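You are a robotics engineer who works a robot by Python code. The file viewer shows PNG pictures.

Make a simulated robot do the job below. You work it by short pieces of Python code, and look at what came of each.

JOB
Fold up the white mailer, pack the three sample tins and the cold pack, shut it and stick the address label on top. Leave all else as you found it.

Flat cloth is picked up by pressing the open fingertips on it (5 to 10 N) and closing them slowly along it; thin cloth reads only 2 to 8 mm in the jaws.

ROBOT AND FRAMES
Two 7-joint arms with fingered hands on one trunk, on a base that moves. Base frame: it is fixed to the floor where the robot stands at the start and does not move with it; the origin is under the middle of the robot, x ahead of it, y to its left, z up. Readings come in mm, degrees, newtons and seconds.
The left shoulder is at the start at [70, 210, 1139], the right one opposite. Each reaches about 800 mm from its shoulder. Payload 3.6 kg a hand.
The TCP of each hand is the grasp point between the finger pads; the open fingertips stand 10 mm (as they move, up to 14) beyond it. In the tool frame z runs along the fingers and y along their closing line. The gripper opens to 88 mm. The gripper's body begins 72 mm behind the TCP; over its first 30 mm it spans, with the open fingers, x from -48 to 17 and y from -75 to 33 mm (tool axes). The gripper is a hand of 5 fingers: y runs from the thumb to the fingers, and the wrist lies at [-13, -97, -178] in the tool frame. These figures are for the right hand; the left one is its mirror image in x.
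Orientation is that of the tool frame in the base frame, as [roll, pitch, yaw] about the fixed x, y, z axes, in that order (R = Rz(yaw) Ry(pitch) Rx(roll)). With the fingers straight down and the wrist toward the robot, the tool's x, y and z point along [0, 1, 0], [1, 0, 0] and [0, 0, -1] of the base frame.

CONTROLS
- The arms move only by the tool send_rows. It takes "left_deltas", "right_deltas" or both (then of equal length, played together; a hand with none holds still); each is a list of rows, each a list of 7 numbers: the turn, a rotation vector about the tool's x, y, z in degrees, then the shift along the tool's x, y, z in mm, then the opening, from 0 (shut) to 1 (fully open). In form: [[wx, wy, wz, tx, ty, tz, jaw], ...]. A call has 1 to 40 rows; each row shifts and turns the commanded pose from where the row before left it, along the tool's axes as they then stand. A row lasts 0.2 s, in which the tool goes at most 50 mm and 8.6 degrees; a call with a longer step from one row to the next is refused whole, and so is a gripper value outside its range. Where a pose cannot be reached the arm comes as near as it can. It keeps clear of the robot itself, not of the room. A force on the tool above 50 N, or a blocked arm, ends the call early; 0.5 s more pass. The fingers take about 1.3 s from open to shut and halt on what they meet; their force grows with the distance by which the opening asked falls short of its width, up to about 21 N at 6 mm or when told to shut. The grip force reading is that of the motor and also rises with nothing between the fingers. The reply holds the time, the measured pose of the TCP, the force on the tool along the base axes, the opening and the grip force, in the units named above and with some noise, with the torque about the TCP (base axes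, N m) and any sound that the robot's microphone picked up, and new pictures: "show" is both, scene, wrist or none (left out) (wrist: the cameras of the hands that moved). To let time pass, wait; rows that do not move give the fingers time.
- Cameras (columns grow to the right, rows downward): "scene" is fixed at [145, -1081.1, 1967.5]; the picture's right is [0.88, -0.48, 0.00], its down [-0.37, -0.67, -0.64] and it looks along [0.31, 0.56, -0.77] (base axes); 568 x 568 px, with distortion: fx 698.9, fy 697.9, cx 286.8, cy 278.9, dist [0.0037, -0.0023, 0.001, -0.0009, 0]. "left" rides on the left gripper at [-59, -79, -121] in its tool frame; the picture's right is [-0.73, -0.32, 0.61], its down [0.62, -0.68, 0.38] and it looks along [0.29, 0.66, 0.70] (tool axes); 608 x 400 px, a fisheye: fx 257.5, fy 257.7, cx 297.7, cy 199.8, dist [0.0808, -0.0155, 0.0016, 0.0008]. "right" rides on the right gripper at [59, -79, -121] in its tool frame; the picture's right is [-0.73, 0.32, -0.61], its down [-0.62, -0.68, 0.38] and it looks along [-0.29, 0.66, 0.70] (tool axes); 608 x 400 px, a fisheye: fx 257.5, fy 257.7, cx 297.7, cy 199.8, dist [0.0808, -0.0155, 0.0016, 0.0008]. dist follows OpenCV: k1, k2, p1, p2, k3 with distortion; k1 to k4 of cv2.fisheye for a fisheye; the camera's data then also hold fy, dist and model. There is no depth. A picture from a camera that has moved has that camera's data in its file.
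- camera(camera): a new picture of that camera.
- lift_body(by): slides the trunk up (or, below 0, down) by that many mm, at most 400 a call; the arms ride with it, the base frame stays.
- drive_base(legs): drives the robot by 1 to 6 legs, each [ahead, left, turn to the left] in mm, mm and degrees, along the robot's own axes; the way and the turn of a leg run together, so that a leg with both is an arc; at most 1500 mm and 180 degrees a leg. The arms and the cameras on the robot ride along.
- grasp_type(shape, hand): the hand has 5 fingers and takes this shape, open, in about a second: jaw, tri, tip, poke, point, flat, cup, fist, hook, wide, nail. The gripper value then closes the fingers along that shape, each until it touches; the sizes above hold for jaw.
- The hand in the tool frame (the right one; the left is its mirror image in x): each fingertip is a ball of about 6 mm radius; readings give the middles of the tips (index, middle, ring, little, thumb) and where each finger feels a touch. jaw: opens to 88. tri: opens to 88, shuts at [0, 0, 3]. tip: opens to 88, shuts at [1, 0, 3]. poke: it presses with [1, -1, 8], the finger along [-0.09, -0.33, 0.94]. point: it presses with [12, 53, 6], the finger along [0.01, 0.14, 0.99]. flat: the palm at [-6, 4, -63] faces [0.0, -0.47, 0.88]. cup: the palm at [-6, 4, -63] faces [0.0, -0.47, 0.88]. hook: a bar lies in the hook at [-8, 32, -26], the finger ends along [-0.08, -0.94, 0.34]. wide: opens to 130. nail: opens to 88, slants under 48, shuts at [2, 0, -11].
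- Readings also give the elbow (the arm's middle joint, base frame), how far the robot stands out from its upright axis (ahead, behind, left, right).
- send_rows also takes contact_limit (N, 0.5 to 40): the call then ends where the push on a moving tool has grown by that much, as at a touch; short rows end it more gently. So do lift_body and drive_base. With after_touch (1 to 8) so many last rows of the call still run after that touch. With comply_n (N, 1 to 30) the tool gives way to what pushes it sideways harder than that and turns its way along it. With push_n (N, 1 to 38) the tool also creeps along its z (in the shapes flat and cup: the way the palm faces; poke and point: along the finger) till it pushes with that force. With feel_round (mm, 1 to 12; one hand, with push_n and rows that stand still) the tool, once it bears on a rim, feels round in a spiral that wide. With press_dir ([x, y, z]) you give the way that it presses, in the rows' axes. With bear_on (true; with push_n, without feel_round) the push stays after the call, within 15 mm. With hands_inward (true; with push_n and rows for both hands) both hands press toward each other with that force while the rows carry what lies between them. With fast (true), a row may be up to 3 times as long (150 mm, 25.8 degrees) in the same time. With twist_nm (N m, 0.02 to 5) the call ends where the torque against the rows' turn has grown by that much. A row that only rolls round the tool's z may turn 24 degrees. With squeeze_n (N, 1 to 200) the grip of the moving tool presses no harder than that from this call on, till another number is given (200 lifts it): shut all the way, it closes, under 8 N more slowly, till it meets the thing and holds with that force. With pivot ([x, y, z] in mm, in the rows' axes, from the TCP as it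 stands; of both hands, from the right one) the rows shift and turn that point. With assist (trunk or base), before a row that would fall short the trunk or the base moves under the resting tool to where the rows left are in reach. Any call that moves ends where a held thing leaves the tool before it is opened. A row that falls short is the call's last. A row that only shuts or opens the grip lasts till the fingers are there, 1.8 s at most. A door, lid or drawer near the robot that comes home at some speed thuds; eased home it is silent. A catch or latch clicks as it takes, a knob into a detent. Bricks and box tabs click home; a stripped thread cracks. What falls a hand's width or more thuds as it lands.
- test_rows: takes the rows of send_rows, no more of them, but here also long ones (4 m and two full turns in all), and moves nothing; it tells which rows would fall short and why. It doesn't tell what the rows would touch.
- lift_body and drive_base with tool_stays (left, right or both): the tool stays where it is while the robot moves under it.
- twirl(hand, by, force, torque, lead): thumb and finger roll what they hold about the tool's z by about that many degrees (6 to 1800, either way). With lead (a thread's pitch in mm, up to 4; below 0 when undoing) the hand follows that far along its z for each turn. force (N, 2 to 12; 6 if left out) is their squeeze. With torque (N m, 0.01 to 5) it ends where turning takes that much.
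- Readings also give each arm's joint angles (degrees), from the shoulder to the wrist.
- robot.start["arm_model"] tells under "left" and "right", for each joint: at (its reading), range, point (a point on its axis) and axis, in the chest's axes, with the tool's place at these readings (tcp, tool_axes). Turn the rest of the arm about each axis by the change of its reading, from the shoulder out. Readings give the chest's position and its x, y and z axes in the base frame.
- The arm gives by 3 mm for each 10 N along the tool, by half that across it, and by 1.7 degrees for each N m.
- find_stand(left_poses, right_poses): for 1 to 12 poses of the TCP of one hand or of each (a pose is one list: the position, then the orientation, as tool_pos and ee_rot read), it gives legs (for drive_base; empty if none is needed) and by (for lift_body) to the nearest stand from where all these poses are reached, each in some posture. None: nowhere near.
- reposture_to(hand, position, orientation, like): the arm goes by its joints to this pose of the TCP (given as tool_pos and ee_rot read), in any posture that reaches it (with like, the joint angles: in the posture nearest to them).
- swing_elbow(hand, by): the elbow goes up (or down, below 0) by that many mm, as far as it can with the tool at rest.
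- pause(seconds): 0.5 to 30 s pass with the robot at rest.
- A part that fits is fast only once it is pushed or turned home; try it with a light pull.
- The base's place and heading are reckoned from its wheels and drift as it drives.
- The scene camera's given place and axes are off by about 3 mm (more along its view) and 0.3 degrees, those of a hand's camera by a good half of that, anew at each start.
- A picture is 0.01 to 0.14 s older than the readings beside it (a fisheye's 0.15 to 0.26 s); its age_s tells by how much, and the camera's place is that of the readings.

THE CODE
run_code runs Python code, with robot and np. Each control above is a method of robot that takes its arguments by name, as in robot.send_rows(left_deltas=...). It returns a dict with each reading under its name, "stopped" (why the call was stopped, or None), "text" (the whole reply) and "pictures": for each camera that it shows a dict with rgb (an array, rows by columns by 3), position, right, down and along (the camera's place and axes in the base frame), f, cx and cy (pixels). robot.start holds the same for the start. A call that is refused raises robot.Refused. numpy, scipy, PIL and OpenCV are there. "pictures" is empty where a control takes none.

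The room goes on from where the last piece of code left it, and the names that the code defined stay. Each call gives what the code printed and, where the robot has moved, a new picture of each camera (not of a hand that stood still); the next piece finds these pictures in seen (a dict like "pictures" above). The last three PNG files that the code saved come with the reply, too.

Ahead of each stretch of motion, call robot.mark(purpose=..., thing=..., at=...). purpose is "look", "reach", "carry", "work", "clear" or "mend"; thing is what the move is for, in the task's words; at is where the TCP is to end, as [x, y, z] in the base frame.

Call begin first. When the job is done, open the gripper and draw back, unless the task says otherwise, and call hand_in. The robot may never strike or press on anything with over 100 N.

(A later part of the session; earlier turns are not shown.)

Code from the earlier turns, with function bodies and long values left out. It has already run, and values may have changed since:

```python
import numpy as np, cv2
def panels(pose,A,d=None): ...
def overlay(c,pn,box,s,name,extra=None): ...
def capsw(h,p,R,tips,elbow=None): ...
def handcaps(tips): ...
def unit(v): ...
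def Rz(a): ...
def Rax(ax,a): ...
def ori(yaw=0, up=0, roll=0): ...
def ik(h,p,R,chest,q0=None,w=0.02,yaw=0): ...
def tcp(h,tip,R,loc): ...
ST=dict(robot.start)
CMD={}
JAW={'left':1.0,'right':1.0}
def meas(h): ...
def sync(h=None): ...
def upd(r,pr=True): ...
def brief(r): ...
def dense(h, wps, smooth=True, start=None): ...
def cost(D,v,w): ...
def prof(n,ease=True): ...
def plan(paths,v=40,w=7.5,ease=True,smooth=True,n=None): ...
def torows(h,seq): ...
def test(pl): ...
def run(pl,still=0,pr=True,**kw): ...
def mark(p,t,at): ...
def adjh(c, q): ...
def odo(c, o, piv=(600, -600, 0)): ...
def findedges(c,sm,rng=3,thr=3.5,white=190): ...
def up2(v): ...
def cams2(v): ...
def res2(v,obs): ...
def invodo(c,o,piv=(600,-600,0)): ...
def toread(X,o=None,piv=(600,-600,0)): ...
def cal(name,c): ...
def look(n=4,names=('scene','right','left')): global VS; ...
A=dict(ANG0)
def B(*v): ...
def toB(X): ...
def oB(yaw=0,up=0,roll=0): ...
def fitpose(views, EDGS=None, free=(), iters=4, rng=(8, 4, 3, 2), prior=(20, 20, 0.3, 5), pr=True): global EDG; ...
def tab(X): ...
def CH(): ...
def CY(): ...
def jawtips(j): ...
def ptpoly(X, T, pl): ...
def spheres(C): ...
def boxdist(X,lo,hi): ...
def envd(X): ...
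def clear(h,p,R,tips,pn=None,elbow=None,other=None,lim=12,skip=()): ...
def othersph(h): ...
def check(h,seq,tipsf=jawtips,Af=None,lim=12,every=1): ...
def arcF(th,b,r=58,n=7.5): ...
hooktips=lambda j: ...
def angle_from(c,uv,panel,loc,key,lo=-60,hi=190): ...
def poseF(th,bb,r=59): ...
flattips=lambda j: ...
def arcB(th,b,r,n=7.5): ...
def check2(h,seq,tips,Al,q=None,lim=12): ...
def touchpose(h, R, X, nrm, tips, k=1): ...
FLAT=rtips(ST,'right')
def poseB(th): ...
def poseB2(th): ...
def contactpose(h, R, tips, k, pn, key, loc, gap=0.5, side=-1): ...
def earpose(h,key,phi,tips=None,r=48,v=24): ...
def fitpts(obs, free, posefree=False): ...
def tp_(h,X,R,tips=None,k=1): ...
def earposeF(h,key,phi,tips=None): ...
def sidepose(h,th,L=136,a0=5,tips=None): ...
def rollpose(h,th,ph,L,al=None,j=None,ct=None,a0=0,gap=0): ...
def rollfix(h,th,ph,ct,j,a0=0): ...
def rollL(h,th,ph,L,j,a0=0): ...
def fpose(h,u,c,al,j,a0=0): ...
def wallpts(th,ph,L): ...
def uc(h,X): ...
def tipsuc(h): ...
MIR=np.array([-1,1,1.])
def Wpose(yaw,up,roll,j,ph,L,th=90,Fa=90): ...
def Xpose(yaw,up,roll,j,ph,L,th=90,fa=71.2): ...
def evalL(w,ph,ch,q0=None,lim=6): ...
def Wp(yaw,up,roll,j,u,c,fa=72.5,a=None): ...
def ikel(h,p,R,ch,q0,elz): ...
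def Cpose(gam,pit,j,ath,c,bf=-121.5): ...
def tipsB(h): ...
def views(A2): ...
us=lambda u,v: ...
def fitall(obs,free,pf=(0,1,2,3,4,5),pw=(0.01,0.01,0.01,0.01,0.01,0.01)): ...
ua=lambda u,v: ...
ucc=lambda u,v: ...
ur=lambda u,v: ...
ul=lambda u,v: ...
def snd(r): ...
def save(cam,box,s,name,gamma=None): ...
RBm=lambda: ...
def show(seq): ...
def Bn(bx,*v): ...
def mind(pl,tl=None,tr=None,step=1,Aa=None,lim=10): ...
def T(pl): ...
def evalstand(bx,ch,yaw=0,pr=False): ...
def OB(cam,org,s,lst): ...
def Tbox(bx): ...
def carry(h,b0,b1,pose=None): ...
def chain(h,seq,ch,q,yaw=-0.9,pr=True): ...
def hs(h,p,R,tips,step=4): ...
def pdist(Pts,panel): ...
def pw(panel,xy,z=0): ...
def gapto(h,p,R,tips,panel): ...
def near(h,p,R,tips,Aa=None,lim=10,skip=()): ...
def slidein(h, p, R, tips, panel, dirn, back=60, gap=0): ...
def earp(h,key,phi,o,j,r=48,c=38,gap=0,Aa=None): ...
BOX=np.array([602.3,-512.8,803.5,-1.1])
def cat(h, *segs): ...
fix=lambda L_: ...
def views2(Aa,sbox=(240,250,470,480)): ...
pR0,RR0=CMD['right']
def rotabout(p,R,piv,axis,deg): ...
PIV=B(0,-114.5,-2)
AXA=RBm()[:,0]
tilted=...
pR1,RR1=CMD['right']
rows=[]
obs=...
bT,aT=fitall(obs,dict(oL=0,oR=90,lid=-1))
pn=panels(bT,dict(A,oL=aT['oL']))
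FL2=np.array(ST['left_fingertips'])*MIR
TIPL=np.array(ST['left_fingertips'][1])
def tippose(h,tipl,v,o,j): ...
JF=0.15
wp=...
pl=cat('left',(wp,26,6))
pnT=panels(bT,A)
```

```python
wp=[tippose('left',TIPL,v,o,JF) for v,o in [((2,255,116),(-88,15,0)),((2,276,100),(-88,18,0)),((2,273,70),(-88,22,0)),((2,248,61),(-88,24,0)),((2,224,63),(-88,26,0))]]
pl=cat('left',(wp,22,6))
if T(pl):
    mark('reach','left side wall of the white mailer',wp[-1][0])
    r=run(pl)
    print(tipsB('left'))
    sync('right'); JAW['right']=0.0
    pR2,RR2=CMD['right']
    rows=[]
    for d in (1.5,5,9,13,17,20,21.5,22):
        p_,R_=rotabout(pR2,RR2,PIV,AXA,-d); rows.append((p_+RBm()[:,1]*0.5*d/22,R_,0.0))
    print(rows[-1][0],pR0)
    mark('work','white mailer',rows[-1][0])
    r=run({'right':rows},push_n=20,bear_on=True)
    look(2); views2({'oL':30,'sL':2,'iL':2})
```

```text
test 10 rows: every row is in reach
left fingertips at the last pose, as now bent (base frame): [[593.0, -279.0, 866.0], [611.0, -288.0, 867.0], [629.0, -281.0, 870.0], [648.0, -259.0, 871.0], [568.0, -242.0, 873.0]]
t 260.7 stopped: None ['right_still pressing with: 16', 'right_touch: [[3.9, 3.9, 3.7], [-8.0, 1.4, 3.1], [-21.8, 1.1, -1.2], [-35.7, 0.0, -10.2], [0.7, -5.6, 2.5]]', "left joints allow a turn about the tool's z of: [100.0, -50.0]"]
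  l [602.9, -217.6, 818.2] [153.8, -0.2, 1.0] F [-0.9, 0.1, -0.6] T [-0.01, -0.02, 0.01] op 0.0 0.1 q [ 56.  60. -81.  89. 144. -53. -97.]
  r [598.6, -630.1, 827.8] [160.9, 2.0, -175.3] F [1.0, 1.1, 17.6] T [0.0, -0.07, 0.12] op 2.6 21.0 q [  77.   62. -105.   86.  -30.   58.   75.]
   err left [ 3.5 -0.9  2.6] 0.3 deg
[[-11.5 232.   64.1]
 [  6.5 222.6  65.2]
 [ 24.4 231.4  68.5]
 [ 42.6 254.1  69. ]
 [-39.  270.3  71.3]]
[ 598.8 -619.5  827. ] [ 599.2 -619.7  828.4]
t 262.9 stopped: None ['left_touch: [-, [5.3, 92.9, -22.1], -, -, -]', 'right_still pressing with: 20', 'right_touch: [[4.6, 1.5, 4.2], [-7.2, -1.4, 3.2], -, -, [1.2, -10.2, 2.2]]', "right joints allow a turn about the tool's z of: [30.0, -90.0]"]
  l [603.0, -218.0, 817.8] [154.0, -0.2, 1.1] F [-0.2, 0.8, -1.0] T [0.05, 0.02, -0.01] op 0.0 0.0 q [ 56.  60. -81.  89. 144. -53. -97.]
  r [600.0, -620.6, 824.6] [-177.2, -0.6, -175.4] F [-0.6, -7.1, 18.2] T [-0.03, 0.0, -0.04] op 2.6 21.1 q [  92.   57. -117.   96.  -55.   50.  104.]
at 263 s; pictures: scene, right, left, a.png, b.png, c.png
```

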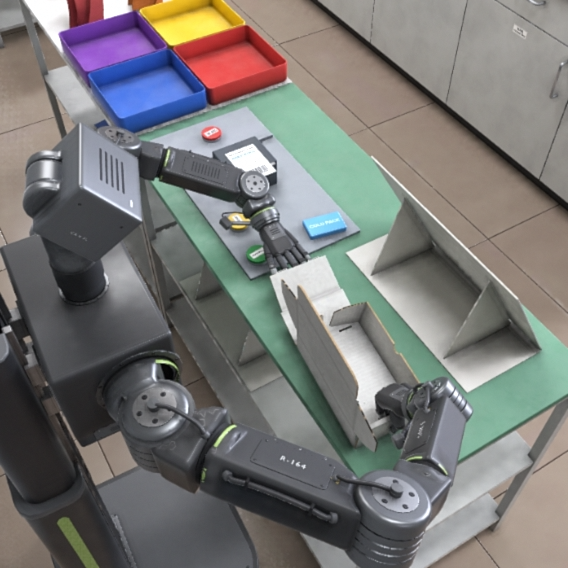

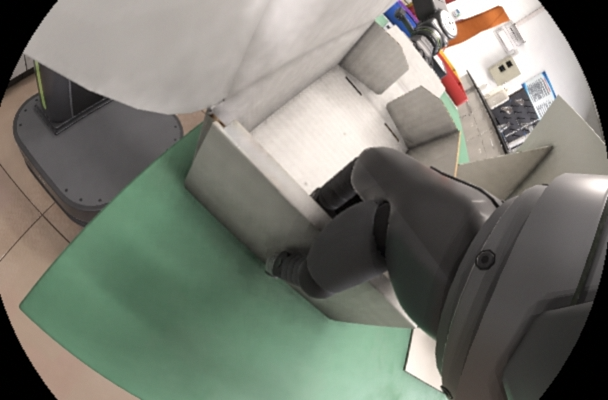

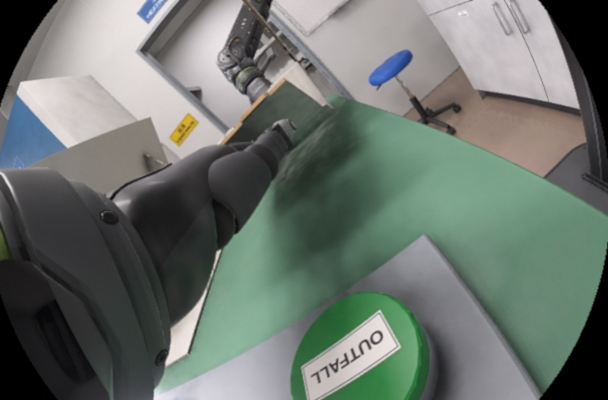

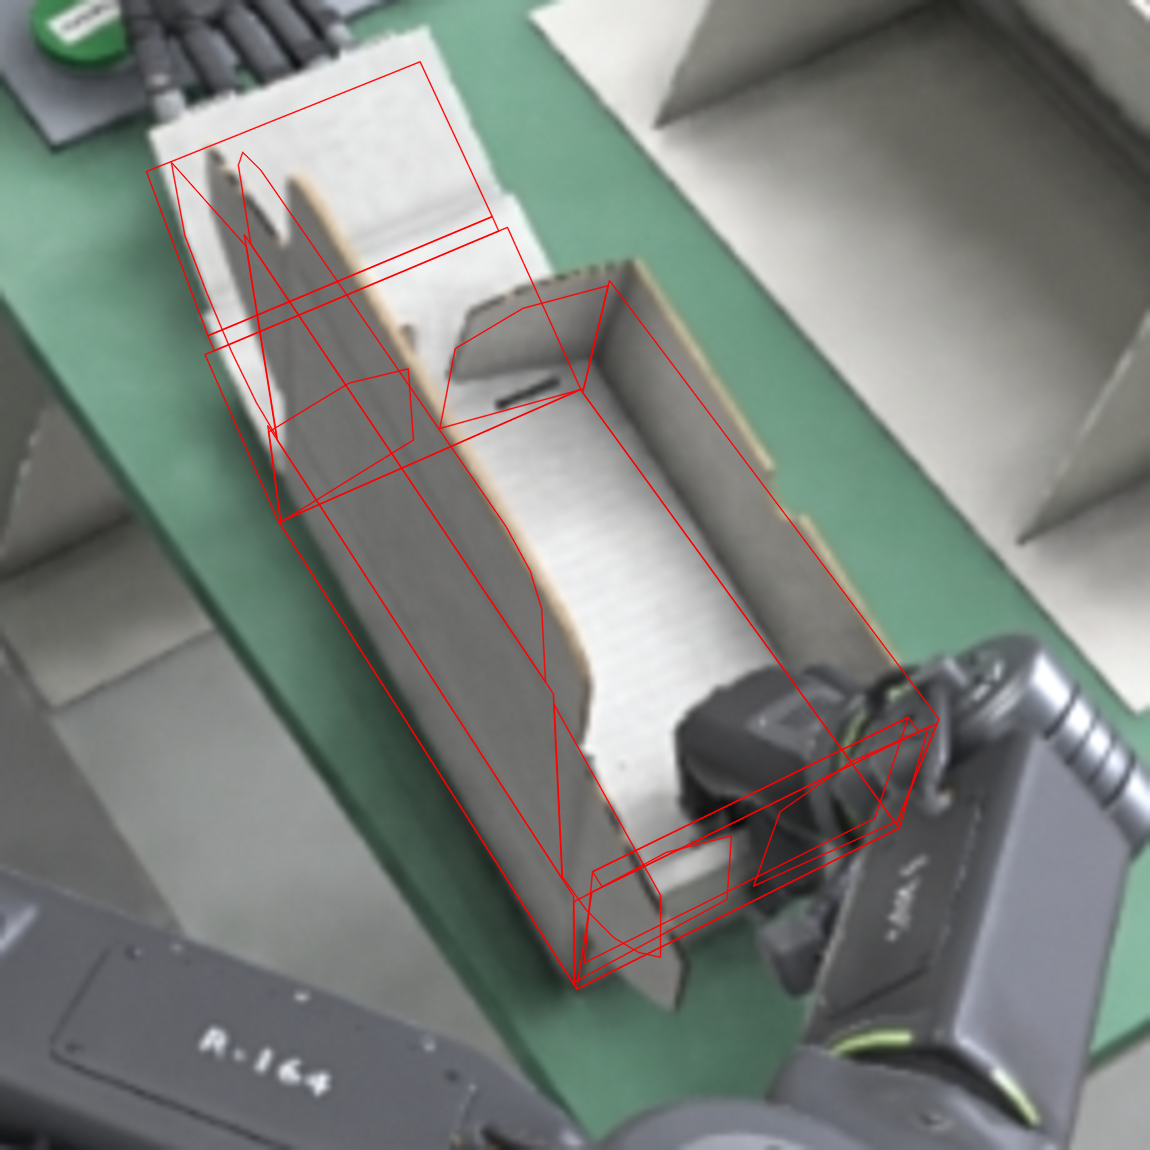

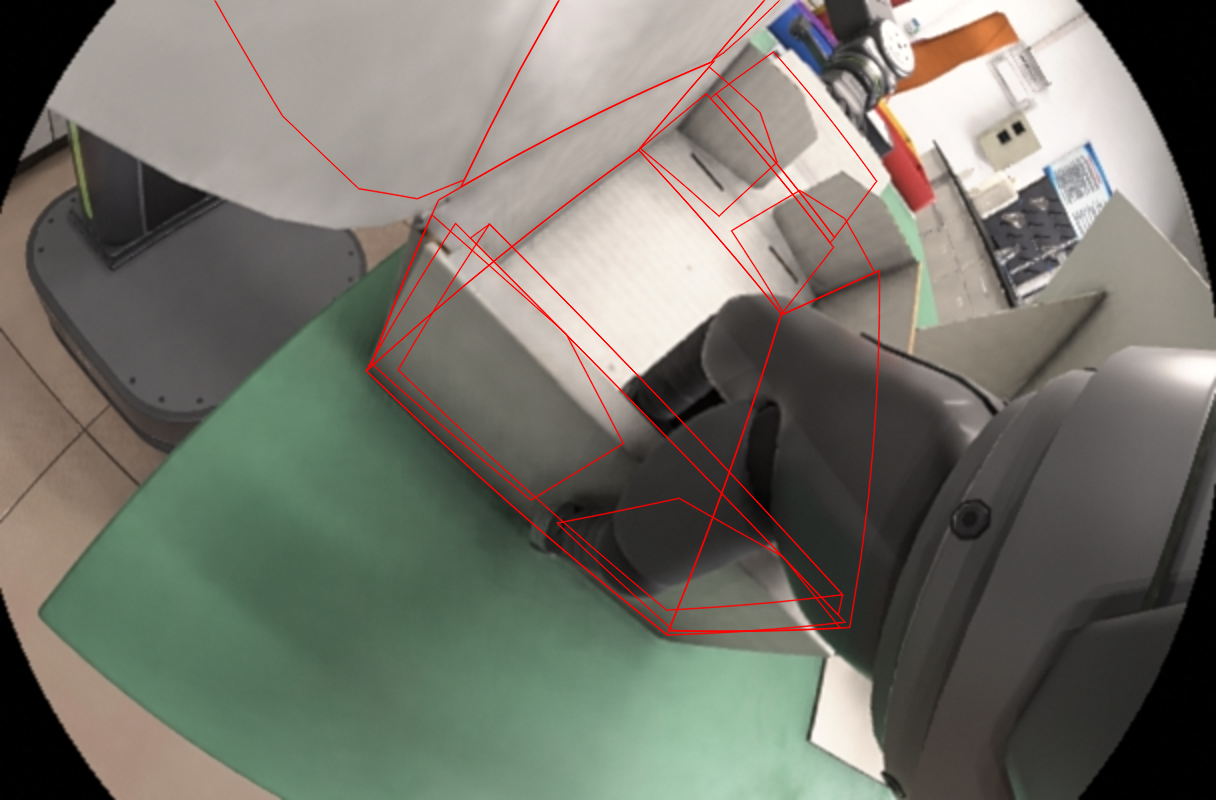

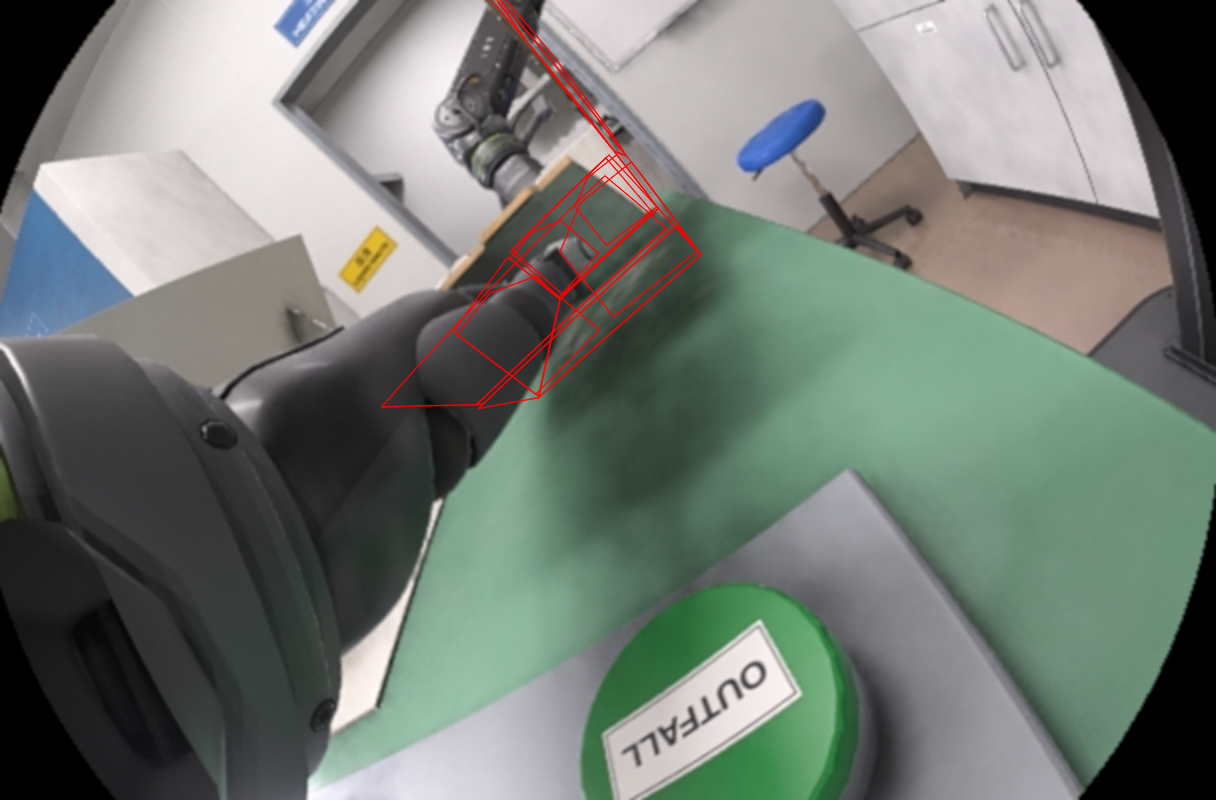

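```python
LG2=VS['left']
sync('right'); JAW['right']=0.0
p0,R0=CMD['right']; print(toB(p0))
Rh=oB(95.5,-4,0); JH=0.62
# the commanded pose lies about 5.5 mm deeper than the measured one
CMD['right']=(p0+np.array([0,0,-5.5]),R0)
pre=[(p0+np.array([0,0,-1]),R0,JH),(p0+np.array([0,0,1]),R0,JH),(p0+np.array([0,0,5]),R0,JH)]
keep=CMD['right']; CMD['right']=(pre[-1][0],R0); JAW['right']=JH
wp=[(B(3,-109,65),Rh,JH),(B(8,-98,94),Rh,JH),(B(12,-58,94),Rh,JH),(B(13,-41,65),Rh,JH),(B(13,-40,30),Rh,JH)]
mv=cat('right',(wp,30,6),([(B(13,-40,13),Rh,JH)],7,6))['right']
CMD['right']=keep; JAW['right']=0.0
pl={'right':pre+mv}
keepB=BOX.copy()
for e in pl['right']:
    BOX=tilted(8) if toB(e[0])[2]>26 or toB(e[0])[1]<-80 else keepB
    o=near('right',e[0],e[1],jawtips(e[2]),{'oL':20},lim=12); BOX=keepB.copy()
    print(np.round(toB(e[0])),o)
print(T(pl))
```

```text
[  -0.2 -107.8   21.1]
[  -0. -108.   20.] ['base-t0 3', 'eFR-th 4', 'eBR-th 6', 'oR-th -6', 'sR-th -6', 'iR-th -1']
[  -0. -108.   22.] ['base-t0 5', 'eFR-th 5', 'eBR-th 6', 'oR-th -5', 'sR-th -5', 'iR-th 0']
[  -0. -108.   26.] ['base-t0 9', 'eFR-th 6', 'eBR-th 8', 'oR-th -4', 'sR-th -4', 'iR-th 2']
[   0. -109.   36.] ['eFR-t4 12', 'oR-th 0', 'sR-th 0', 'iR-th 6']
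[   2. -109.   58.] ['oR-t4 8', 'sR-t4 8']
[   6. -104.   87.] []
[ 10. -79.  94.] []
[ 12. -51.  89.] []
[ 13. -41.  62.] []
[ 13. -40.  40.] []
[ 13. -40.  30.] ['base-t0 3']
[ 13. -40.  24.] []
[ 13. -40.  19.] ['base-t0 6', 'table-t0 10']
[ 13. -40.  13.] ['base-t0 1', 'table-t0 4']
test 14 rows: every row is in reach
right fingertips at the last pose, as now bent (base frame): [[610.0, -549.0, 812.0], [622.0, -548.0, 814.0], [637.0, -547.0, 816.0], [649.0, -547.0, 825.0], [614.0, -565.0, 814.0]]
True
at 263 s; pictures: scene
```

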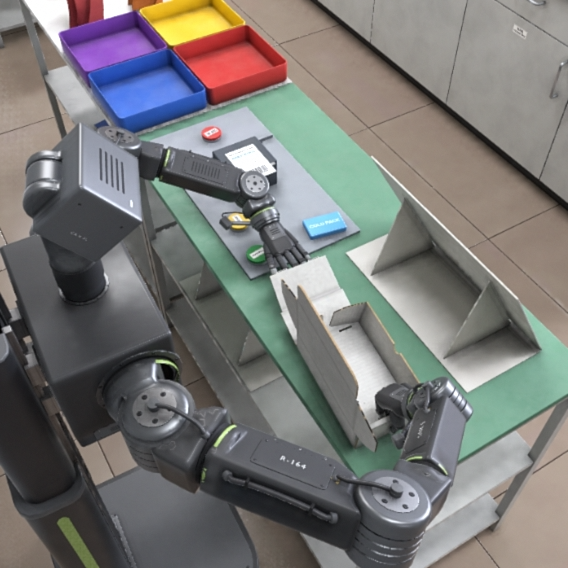

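```python
pre=[(p0+np.array([0,-0.5,-1]),R0,JH),(p0+np.array([0,-2,2]),R0,JH),(p0+np.array([0,-4,7]),R0,JH)]
keep=CMD['right']; CMD['right']=(pre[-1][0],R0); JAW['right']=JH
wp=[(B(3,-115,65),Rh,JH),(B(8,-102,96),Rh,JH),(B(12,-58,96),Rh,JH),(B(13,-41,68),Rh,JH),(B(13,-40,38),Rh,JH)]
mv=cat('right',(wp,30,6),([(B(13,-40,15),Rh,JH)],7,6))['right']
CMD['right']=keep; JAW['right']=0.0
pl={'right':pre+mv}
mark('work','floor of the white mailer',B(13,-40,12))
r=run(pl)
print(toB(meas('right')[0]))
sync('right'); p,R=CMD['right']
r=run({'right':[(p,R,JH)]*5},push_n=15,bear_on=True)
look(2); views2({'oL':30,'sL':2,'iL':2})
```

```text
t 266.8 stopped: None ['left_touch: [-, [4.6, 97.0, -16.5], -, -, -]', 'right_touch: [[8.4, 35.7, 8.5], [-8.3, 31.1, 9.6], -, -, -]', "right joints allow a turn about the tool's z of: [20.0, -80.0]"]
  l [603.7, -217.1, 817.1] [154.0, -0.2, 1.0] F [-1.5, 0.4, -1.4] T [0.08, 0.02, 0.0] op 0.0 0.1 q [ 56.  60. -81.  88. 144. -53. -97.]
  r [613.2, -551.0, 818.7] [-175.9, 0.0, -175.4] F [0.6, 0.1, 2.0] T [0.11, -0.02, -0.02] op 52.4 0.1 q [  91.   46. -117.   96.  -59.   44.  115.]
   err right [-1.3  2.   0.2] 0.2 deg
[ 11.6 -38.   15.2]
t 268.4 stopped: None ['left_mean force: [-0.21, 0.29, -0.88]', 'left_touch: [-, [5.6, 95.5, -15.8], -, -, -]', 'right_mean force: [-0.11, -0.56, 8.98]', 'right_still pressing with: 15', 'right_touch: [[8.4, 35.0, 8.8], [-7.2, 32.4, 9.1], -, -, -]', "right joints allow a turn about the tool's z of: [20.0, -90.0]"]
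  l [603.2, -217.1, 817.3] [153.9, -0.2, 0.9] F [0.6, -0.1, -0.8] T [0.07, -0.01, 0.04] op 0.0 0.0 q [ 55.  60. -81.  88. 144. -53. -97.]
  r [612.5, -550.9, 814.5] [-176.6, -0.1, -175.5] F [-0.9, -0.7, 13.8] T [0.44, 0.06, -0.01] op 52.5 0.1 q [  89.   46. -116.   95.  -58.   44.  113.]
at 268 s; pictures: scene, right, a.png, b.png, c.png
```

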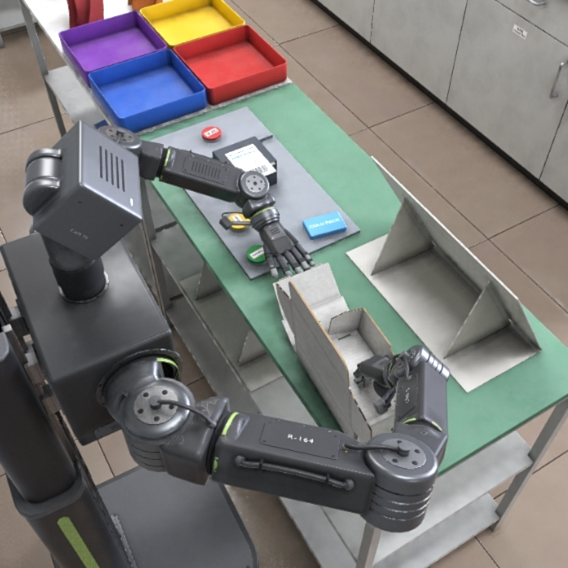

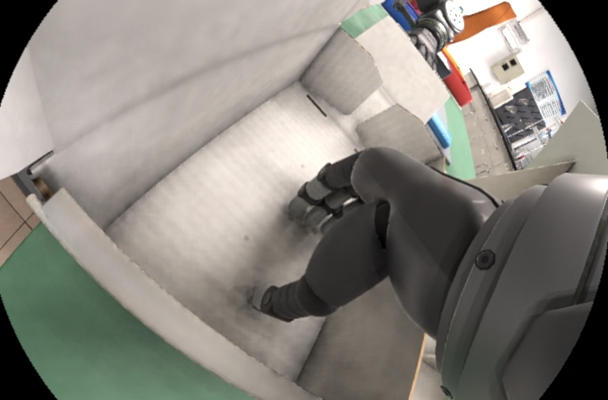

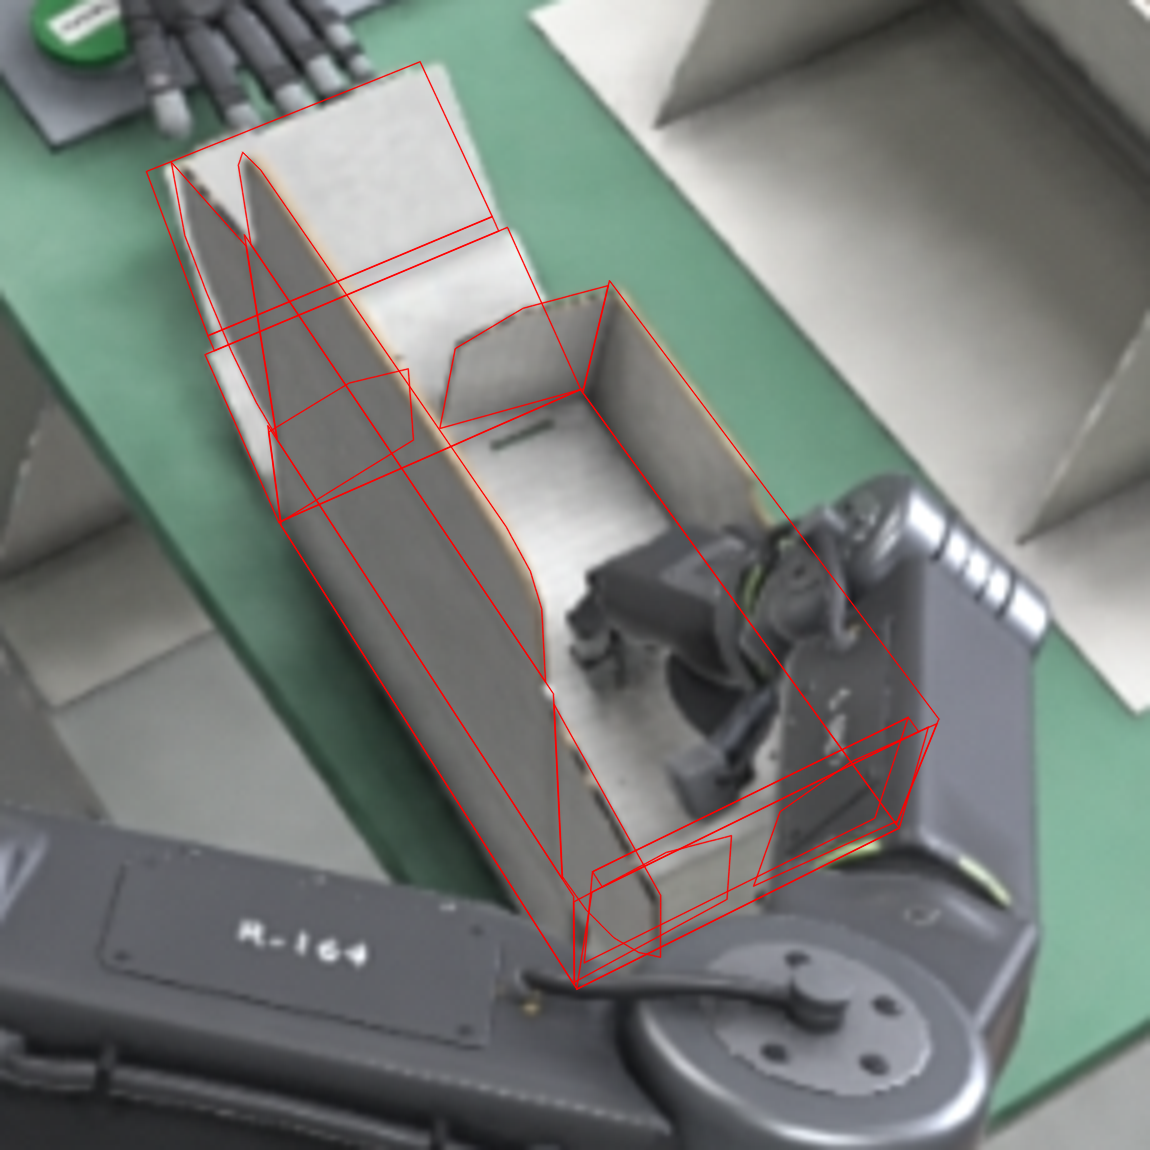

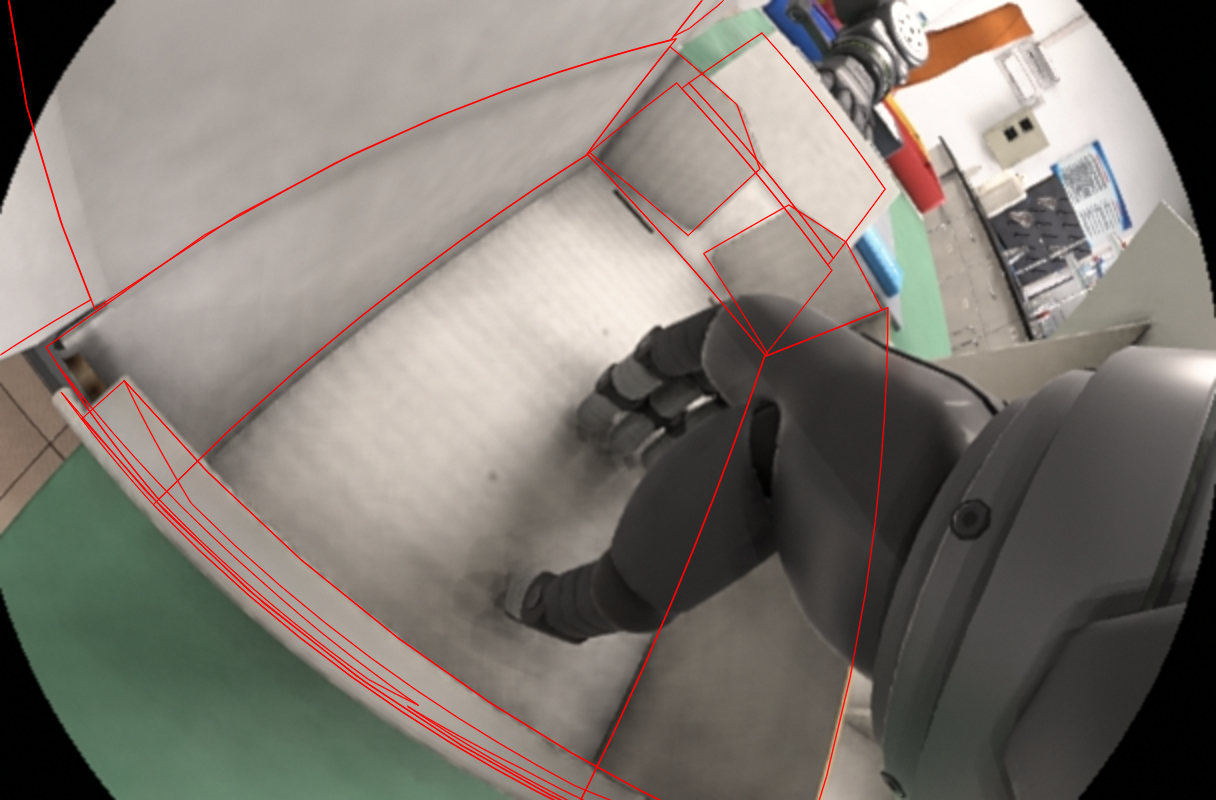

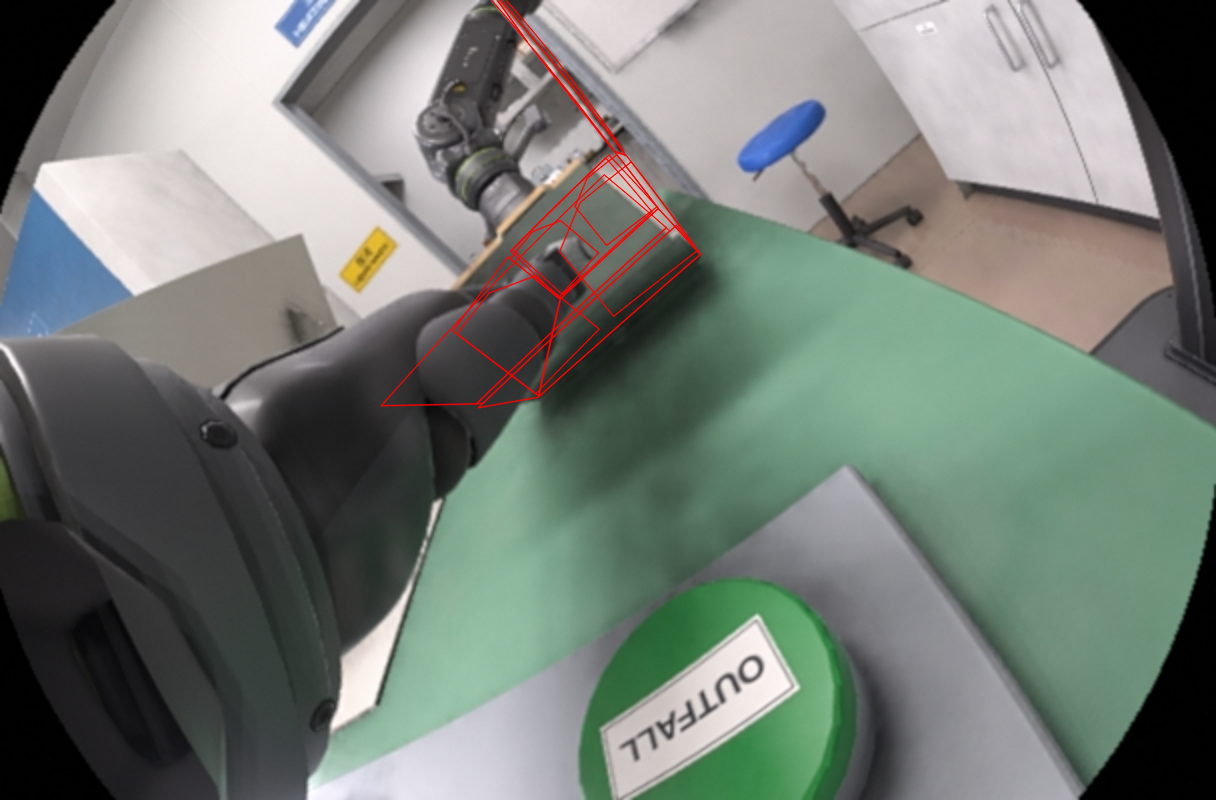

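```python
def wallA(th,bend,s='L'):
    return {'o'+s:th,'s'+s:bend/2,'i'+s:bend/2}
def walltip(th,bend,L,a=2,off=7):
    pn=panels(BOX,dict(A,**wallA(th,bend)))
    return toB(pw(pn['iL'],(a,193.1+L),-off))
sync('left'); JAW['left']=JF
ks=[(42,17,54,29),(56,20,55,32),(70,22,57,34),(82,25,58,35),(90,30,58,35)]
wp=[tippose('left',TIPL,walltip(th,bd,L),(-88,up,0),JF) for th,bd,L,up in ks]
for k,e in zip(ks,wp):
    print(k,np.round(walltip(*k[:3])),np.round(toB(e[0])),near('left',e[0],e[1],FL2,wallA(*k[:2]),lim=15))
print('jaw there',near('left',wp[-1][0],wp[-1][1],jawtips(1.0),wallA(85,18),lim=25), np.round(toB(wp[-1][0]+jawtips(1.0)*MIR@wp[-1][1].T)))
pl=cat('left',(wp,17,6)); print(len(pl['left']),T(pl))
```

```text
(42, 17, 54, 29) [  2. 206.  96.] [ -9. 275.  42.] ['iL-t1 0']
(56, 20, 55, 32) [  2. 177. 118.] [ -8. 243.  60.] ['iL-t1 0']
(70, 22, 57, 34) [  2. 145. 132.] [ -8. 209.  72.] ['iL-t1 0']
(82, 25, 58, 35) [  2. 113. 136.] [ -8. 176.  74.] ['iL-t1 0']
(90, 30, 58, 35) [  2.  89. 133.] [ -8. 152.  71.] ['iL-t1 0']
jaw there ['oL-t0 20', 'sL-t0 14', 'iL-t2 -7'] [[-12. 111.  98.]
 [  2. 110.  97.]
 [ 16. 112. 100.]
 [ 29. 123. 112.]
 [-10. 193.  42.]]
test 12 rows: every row is in reach
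left fingertips at the last pose, as now bent (base frame): [[588.0, -415.0, 933.0], [607.0, -424.0, 938.0], [625.0, -416.0, 938.0], [644.0, -395.0, 935.0], [563.0, -377.0, 934.0]]
12 True
at 268 s; pictures: scene
```

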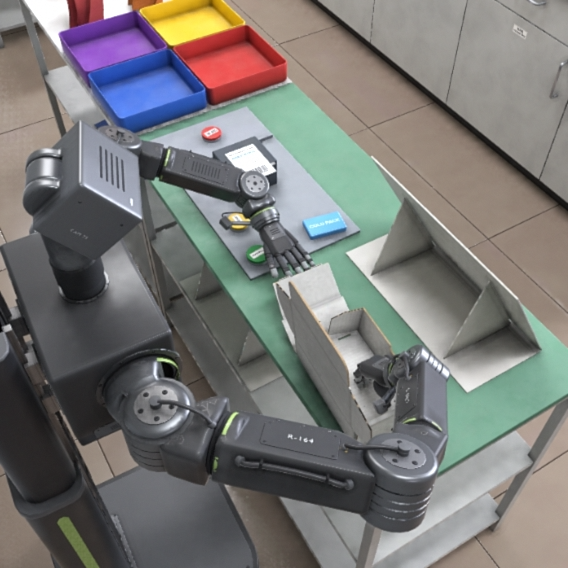

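```python
mark('work','left side wall of the white mailer',wp[-1][0])
r=run(pl); print(tipsB('left'))
look(2); views2(wallA(88,32))
```

```text
t 271.5 stopped: None ['left_touch: [-, [8.2, 90.1, -10.8], -, -, -]', 'right_still pressing with: 15', 'right_touch: [[7.8, 36.8, 9.4], [-6.7, 32.7, 9.9], -, -, -]', "left joints allow a turn about the tool's z of: [130.0, -70.0]"]
  l [598.0, -361.1, 874.8] [144.9, 0.4, 0.8] F [-0.1, 1.2, 0.1] T [-0.14, 0.0, 0.02] op 0.0 0.0 q [ 57.  49. -78.  99. 140. -38. -83.]
  r [612.8, -551.0, 814.4] [-176.7, 0.2, -175.4] F [-1.6, -2.4, 14.8] T [0.45, -0.08, 0.01] op 53.3 0.1 q [  89.   46. -116.   95.  -58.   44.  113.]
   err left [ 1.1 -0.7  0.1] 0.4 deg
[[-14.   97.2 131.3]
 [  4.4  88.3 133.8]
 [ 22.1  96.9 135.6]
 [ 40.6 119.3 131.1]
 [-40.9 136.  131.2]]
at 271 s; pictures: scene, left, a.png, b.png, c.png
```

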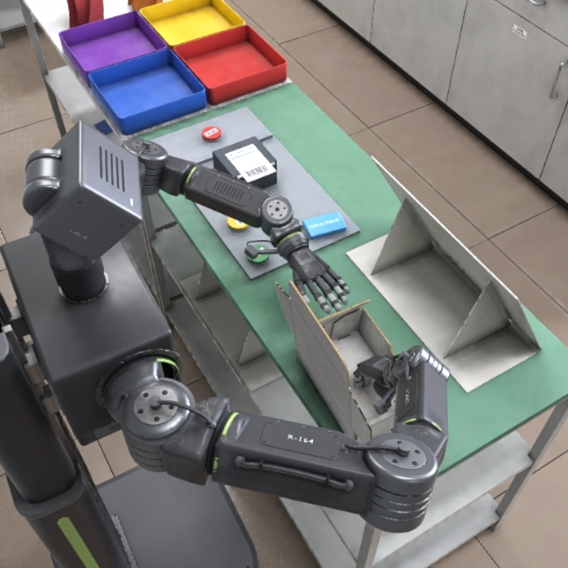

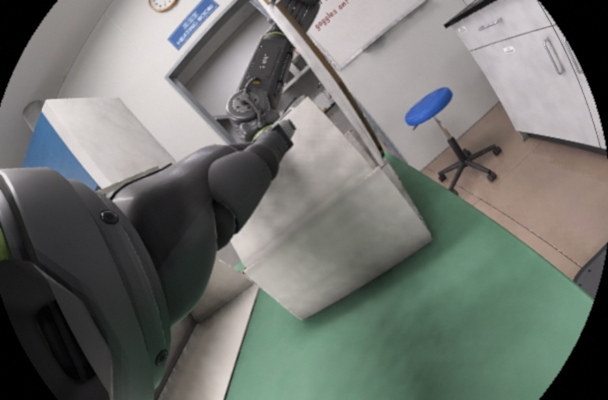

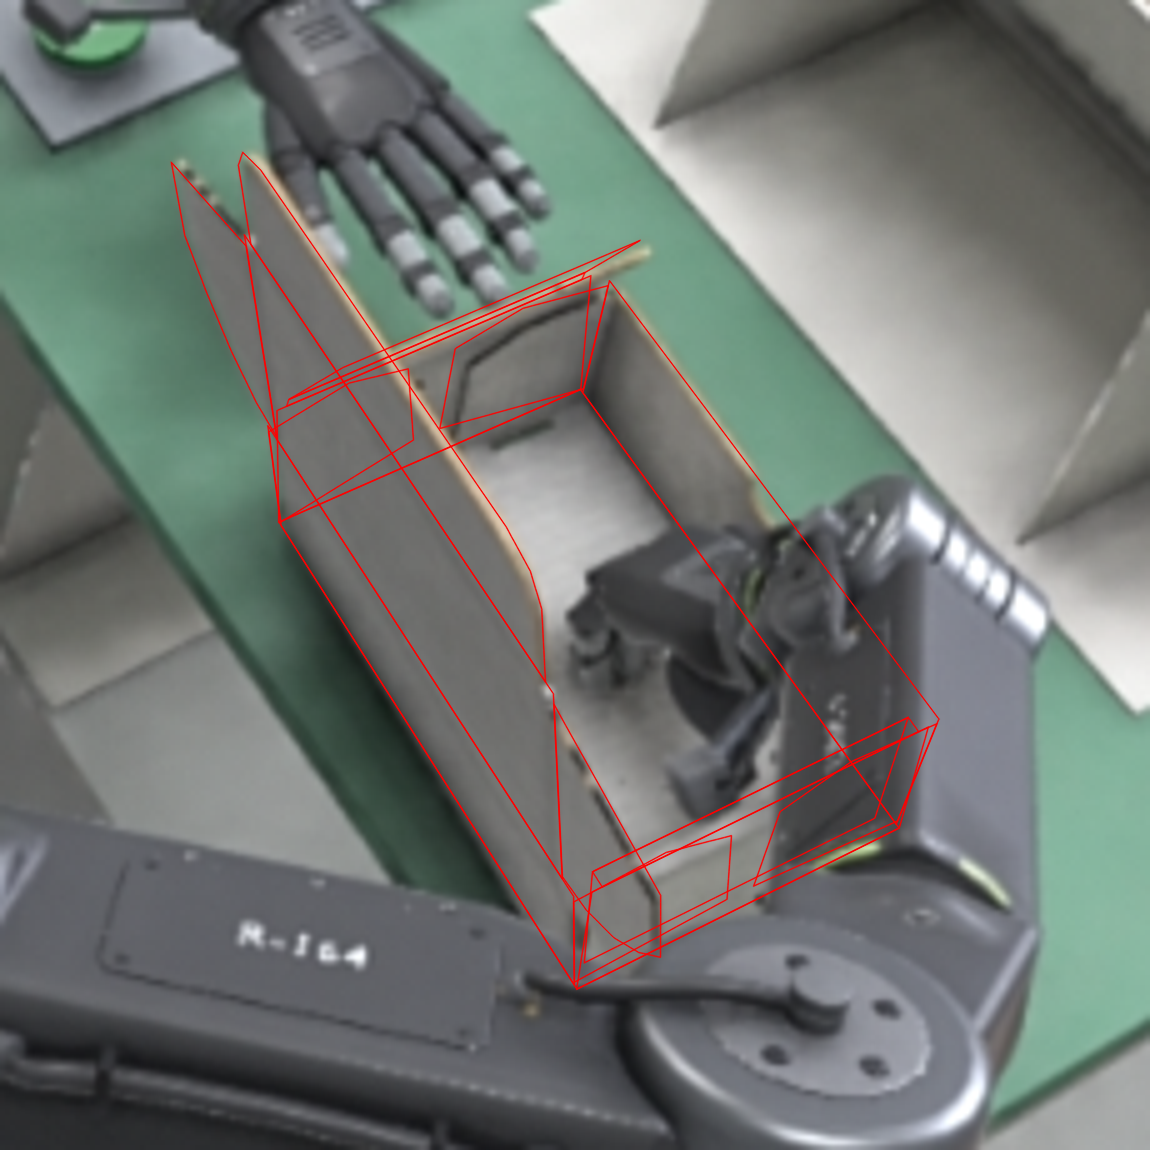

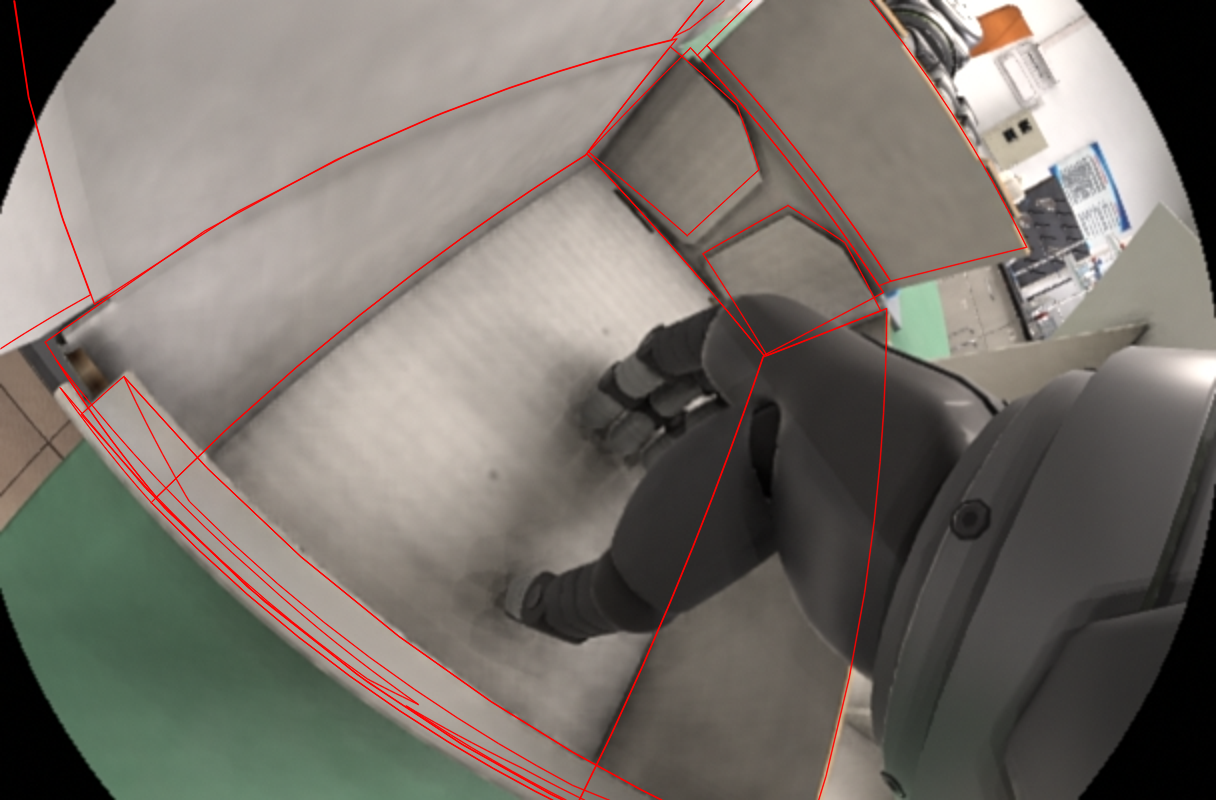

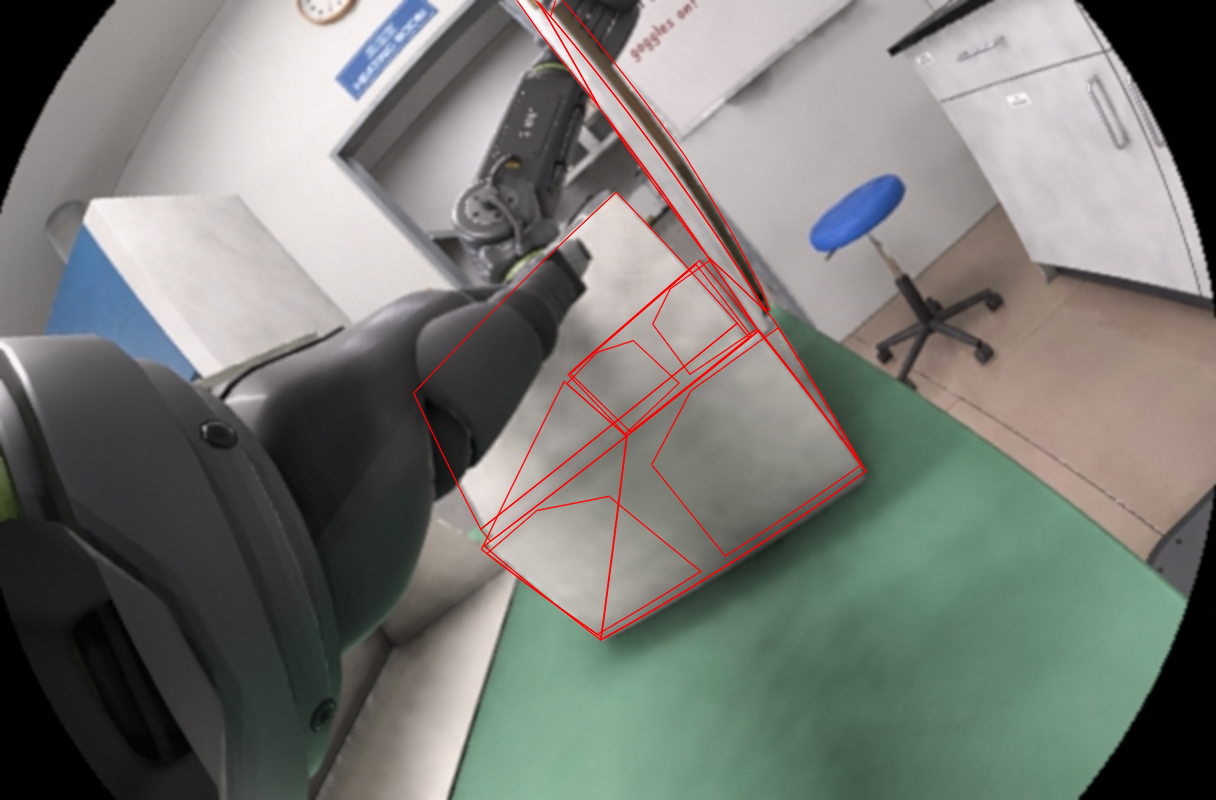

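```python
JR=0.53
tj=jawtips(JR); TJ=tj[1]*MIR
print(tj)
def wallfit(p,R,tips,th=90):
    # bend of the top creases at which the inner panel just touches the hand
    lo,hi=0,178
    C_,r_,n_=hs('left',p,R,tips); m=np.array([n[0] in 'ft' and n not in('th','t4','flange') for n in n_])
    for bd in np.arange(178,0,-1.):
        P_=panels(BOX,dict(A,**wallA(th,bd)))['iL']
        d,Lq=pdist(C_[m],P_); d=d-r_[m]-0.9
        k=d.argmin()
        if d[k]<0 or Lq[:,2].min()>0: continue
        # panel lies beyond the fingers here
        last=(bd,n_[m][k],round(Lq[k,1]-193.1),round(d[k],1))
        if d[k]<0.8 and Lq[k,2]<0: return last
    return None
ks=[(8,113,38),(24,119,40),(39,106,32),(46,84,19),(46.5,66,10),(46.5,47,3),(46.5,28,0)]
wp=[tippose('left',TJ,(10,113.8-u,c),(-90,up,0),JR) for u,c,up in ks]
for k,e in zip(ks,wp):
    f_=wallfit(e[0],e[1],tj)
    print(k,np.round(toB(e[0])),f_,near('left',e[0],e[1],tj,wallA(90,f_[0] if f_ else 20),lim=14,skip=('iL',)))
```

```text
[[  5.9  28.7   3.1]
 [ -9.3  29.    2.6]
 [-23.4  30.6   0.5]
 [-34.6  28.8  -9.3]
 [ -0.3 -30.2   2.9]]
(8, 113, 38) [  1. 130.  97.] (np.float64(24.0), np.str_('t0'), 33, np.float64(0.5)) []
(24, 119, 40) [  1. 114. 102.] (np.float64(38.0), np.str_('t0'), 45, np.float64(0.1)) []
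(39, 106, 32) [  1. 101.  93.] (np.float64(62.0), np.str_('t0'), 44, np.float64(0.2)) ['eFL-t4 11', 'eBL-t4 12', 'oL-t4 3', 'sL-t4 3']
(46, 84, 19) [ 1. 96. 77.] (np.float64(92.0), np.str_('t0'), 41, np.float64(0.6)) ['eFL-t4 4', 'eBL-t4 6', 'oL-t4 2', 'sL-t4 4']
(46.5, 66, 10) [ 1. 96. 63.] (np.float64(115.0), np.str_('t0'), 42, np.float64(0.5)) ['eFL-t4 4', 'eBL-t4 5', 'oL-t4 4', 'sL-t4 6']
(46.5, 47, 3) [ 1. 96. 48.] (np.float64(134.0), np.str_('t0'), 49, np.float64(0.3)) ['eFL-t4 3', 'eBL-t4 5', 'oL-t4 4', 'sL-t4 4', 'dL-cam 12']
(46.5, 28, 0) [ 1. 96. 31.] None ['eFL-t4 2', 'eBL-th 3', 'oL-th -4', 'sL-th -4', 'dL-cam 8']
at 271 s; pictures: none, as the robot has not moved
```

```python
ks=[(9,114,38),(24,119,40),(39,106,32),(46,84,19),(47.5,66,10),(47,47,3),(43,28,0)]
wp=[tippose('left',TJ,(17,113.8-u,c),(-90,up,0),JR) for u,c,up in ks]
mark('work','left side wall of the white mailer',wp[4][0])
r=robot.grasp_type(shape='jaw',hand='left'); upd(r); sync('left'); JAW['left']=JR
pl=cat('left',(wp[:5],11,5))
print(len(pl['left']))
if T(pl):
    r=run(pl); print(tipsB('left'))
    look(2); views2(wallA(88,118))
```

```text
t 272.4 stopped: None ['left_touch: [-, [6.4, 59.0, 8.2], -, -, -]', 'right_still pressing with: 15', 'right_touch: [[9.4, 37.4, 10.0], [-7.9, 33.8, 10.0], -, -, -]']
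  l [597.9, -360.9, 876.8] [144.8, 0.3, 0.9] F [0.7, 1.3, 4.1] T [-0.16, -0.01, 0.0] op 83.8 0.0 q [ 57.  49. -78.  99. 140. -38. -83.]
  r [612.6, -551.0, 814.9] [-176.7, 0.1, -175.4] F [-0.3, -1.6, 14.9] T [0.48, 0.04, -0.01] op 54.3 0.1 q [  89.   46. -116.   95.  -58.   44.  113.]
13
test 13 rows: every row is in reach
left fingertips at the last pose, as now bent (base frame): [[605.0, -468.0, 871.0], [619.0, -473.0, 872.0], [634.0, -471.0, 874.0], [648.0, -466.0, 892.0], [605.0, -374.0, 854.0]]
t 275.7 stopped: None ['left_touch: [-, [7.3, 27.2, 10.6], -, -, -]', 'right_still pressing with: 15', 'right_touch: [[7.4, 37.2, 9.6], [-6.7, 32.5, 9.7], -, -, -]', "left joints allow a turn about the tool's z of: [90.0, -10.0]"]
  l [610.3, -420.0, 867.2] [169.9, -0.2, -1.2] F [-0.3, 0.3, 3.4] T [-0.08, -0.02, -0.01] op 46.7 0.0 q [  85.   32. -105.   97.  117.  -34.  -46.]
  r [612.8, -551.9, 814.1] [-176.7, 0.2, -175.4] F [-0.7, -0.9, 15.2] T [0.49, -0.02, 0.06] op 53.7 0.1 q [  90.   47. -116.   95.  -58.   44.  113.]
   err left [-1.6 -2.3  0.2] 0.2 deg
[[  1.1  62.3  66.1]
 [ 15.3  63.7  65.9]
 [ 29.2  62.9  68.6]
 [ 41.7  64.3  79. ]
 [  6.2 122.8  56.8]]
at 276 s; pictures: scene, left, a.png, b.png, c.png
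```

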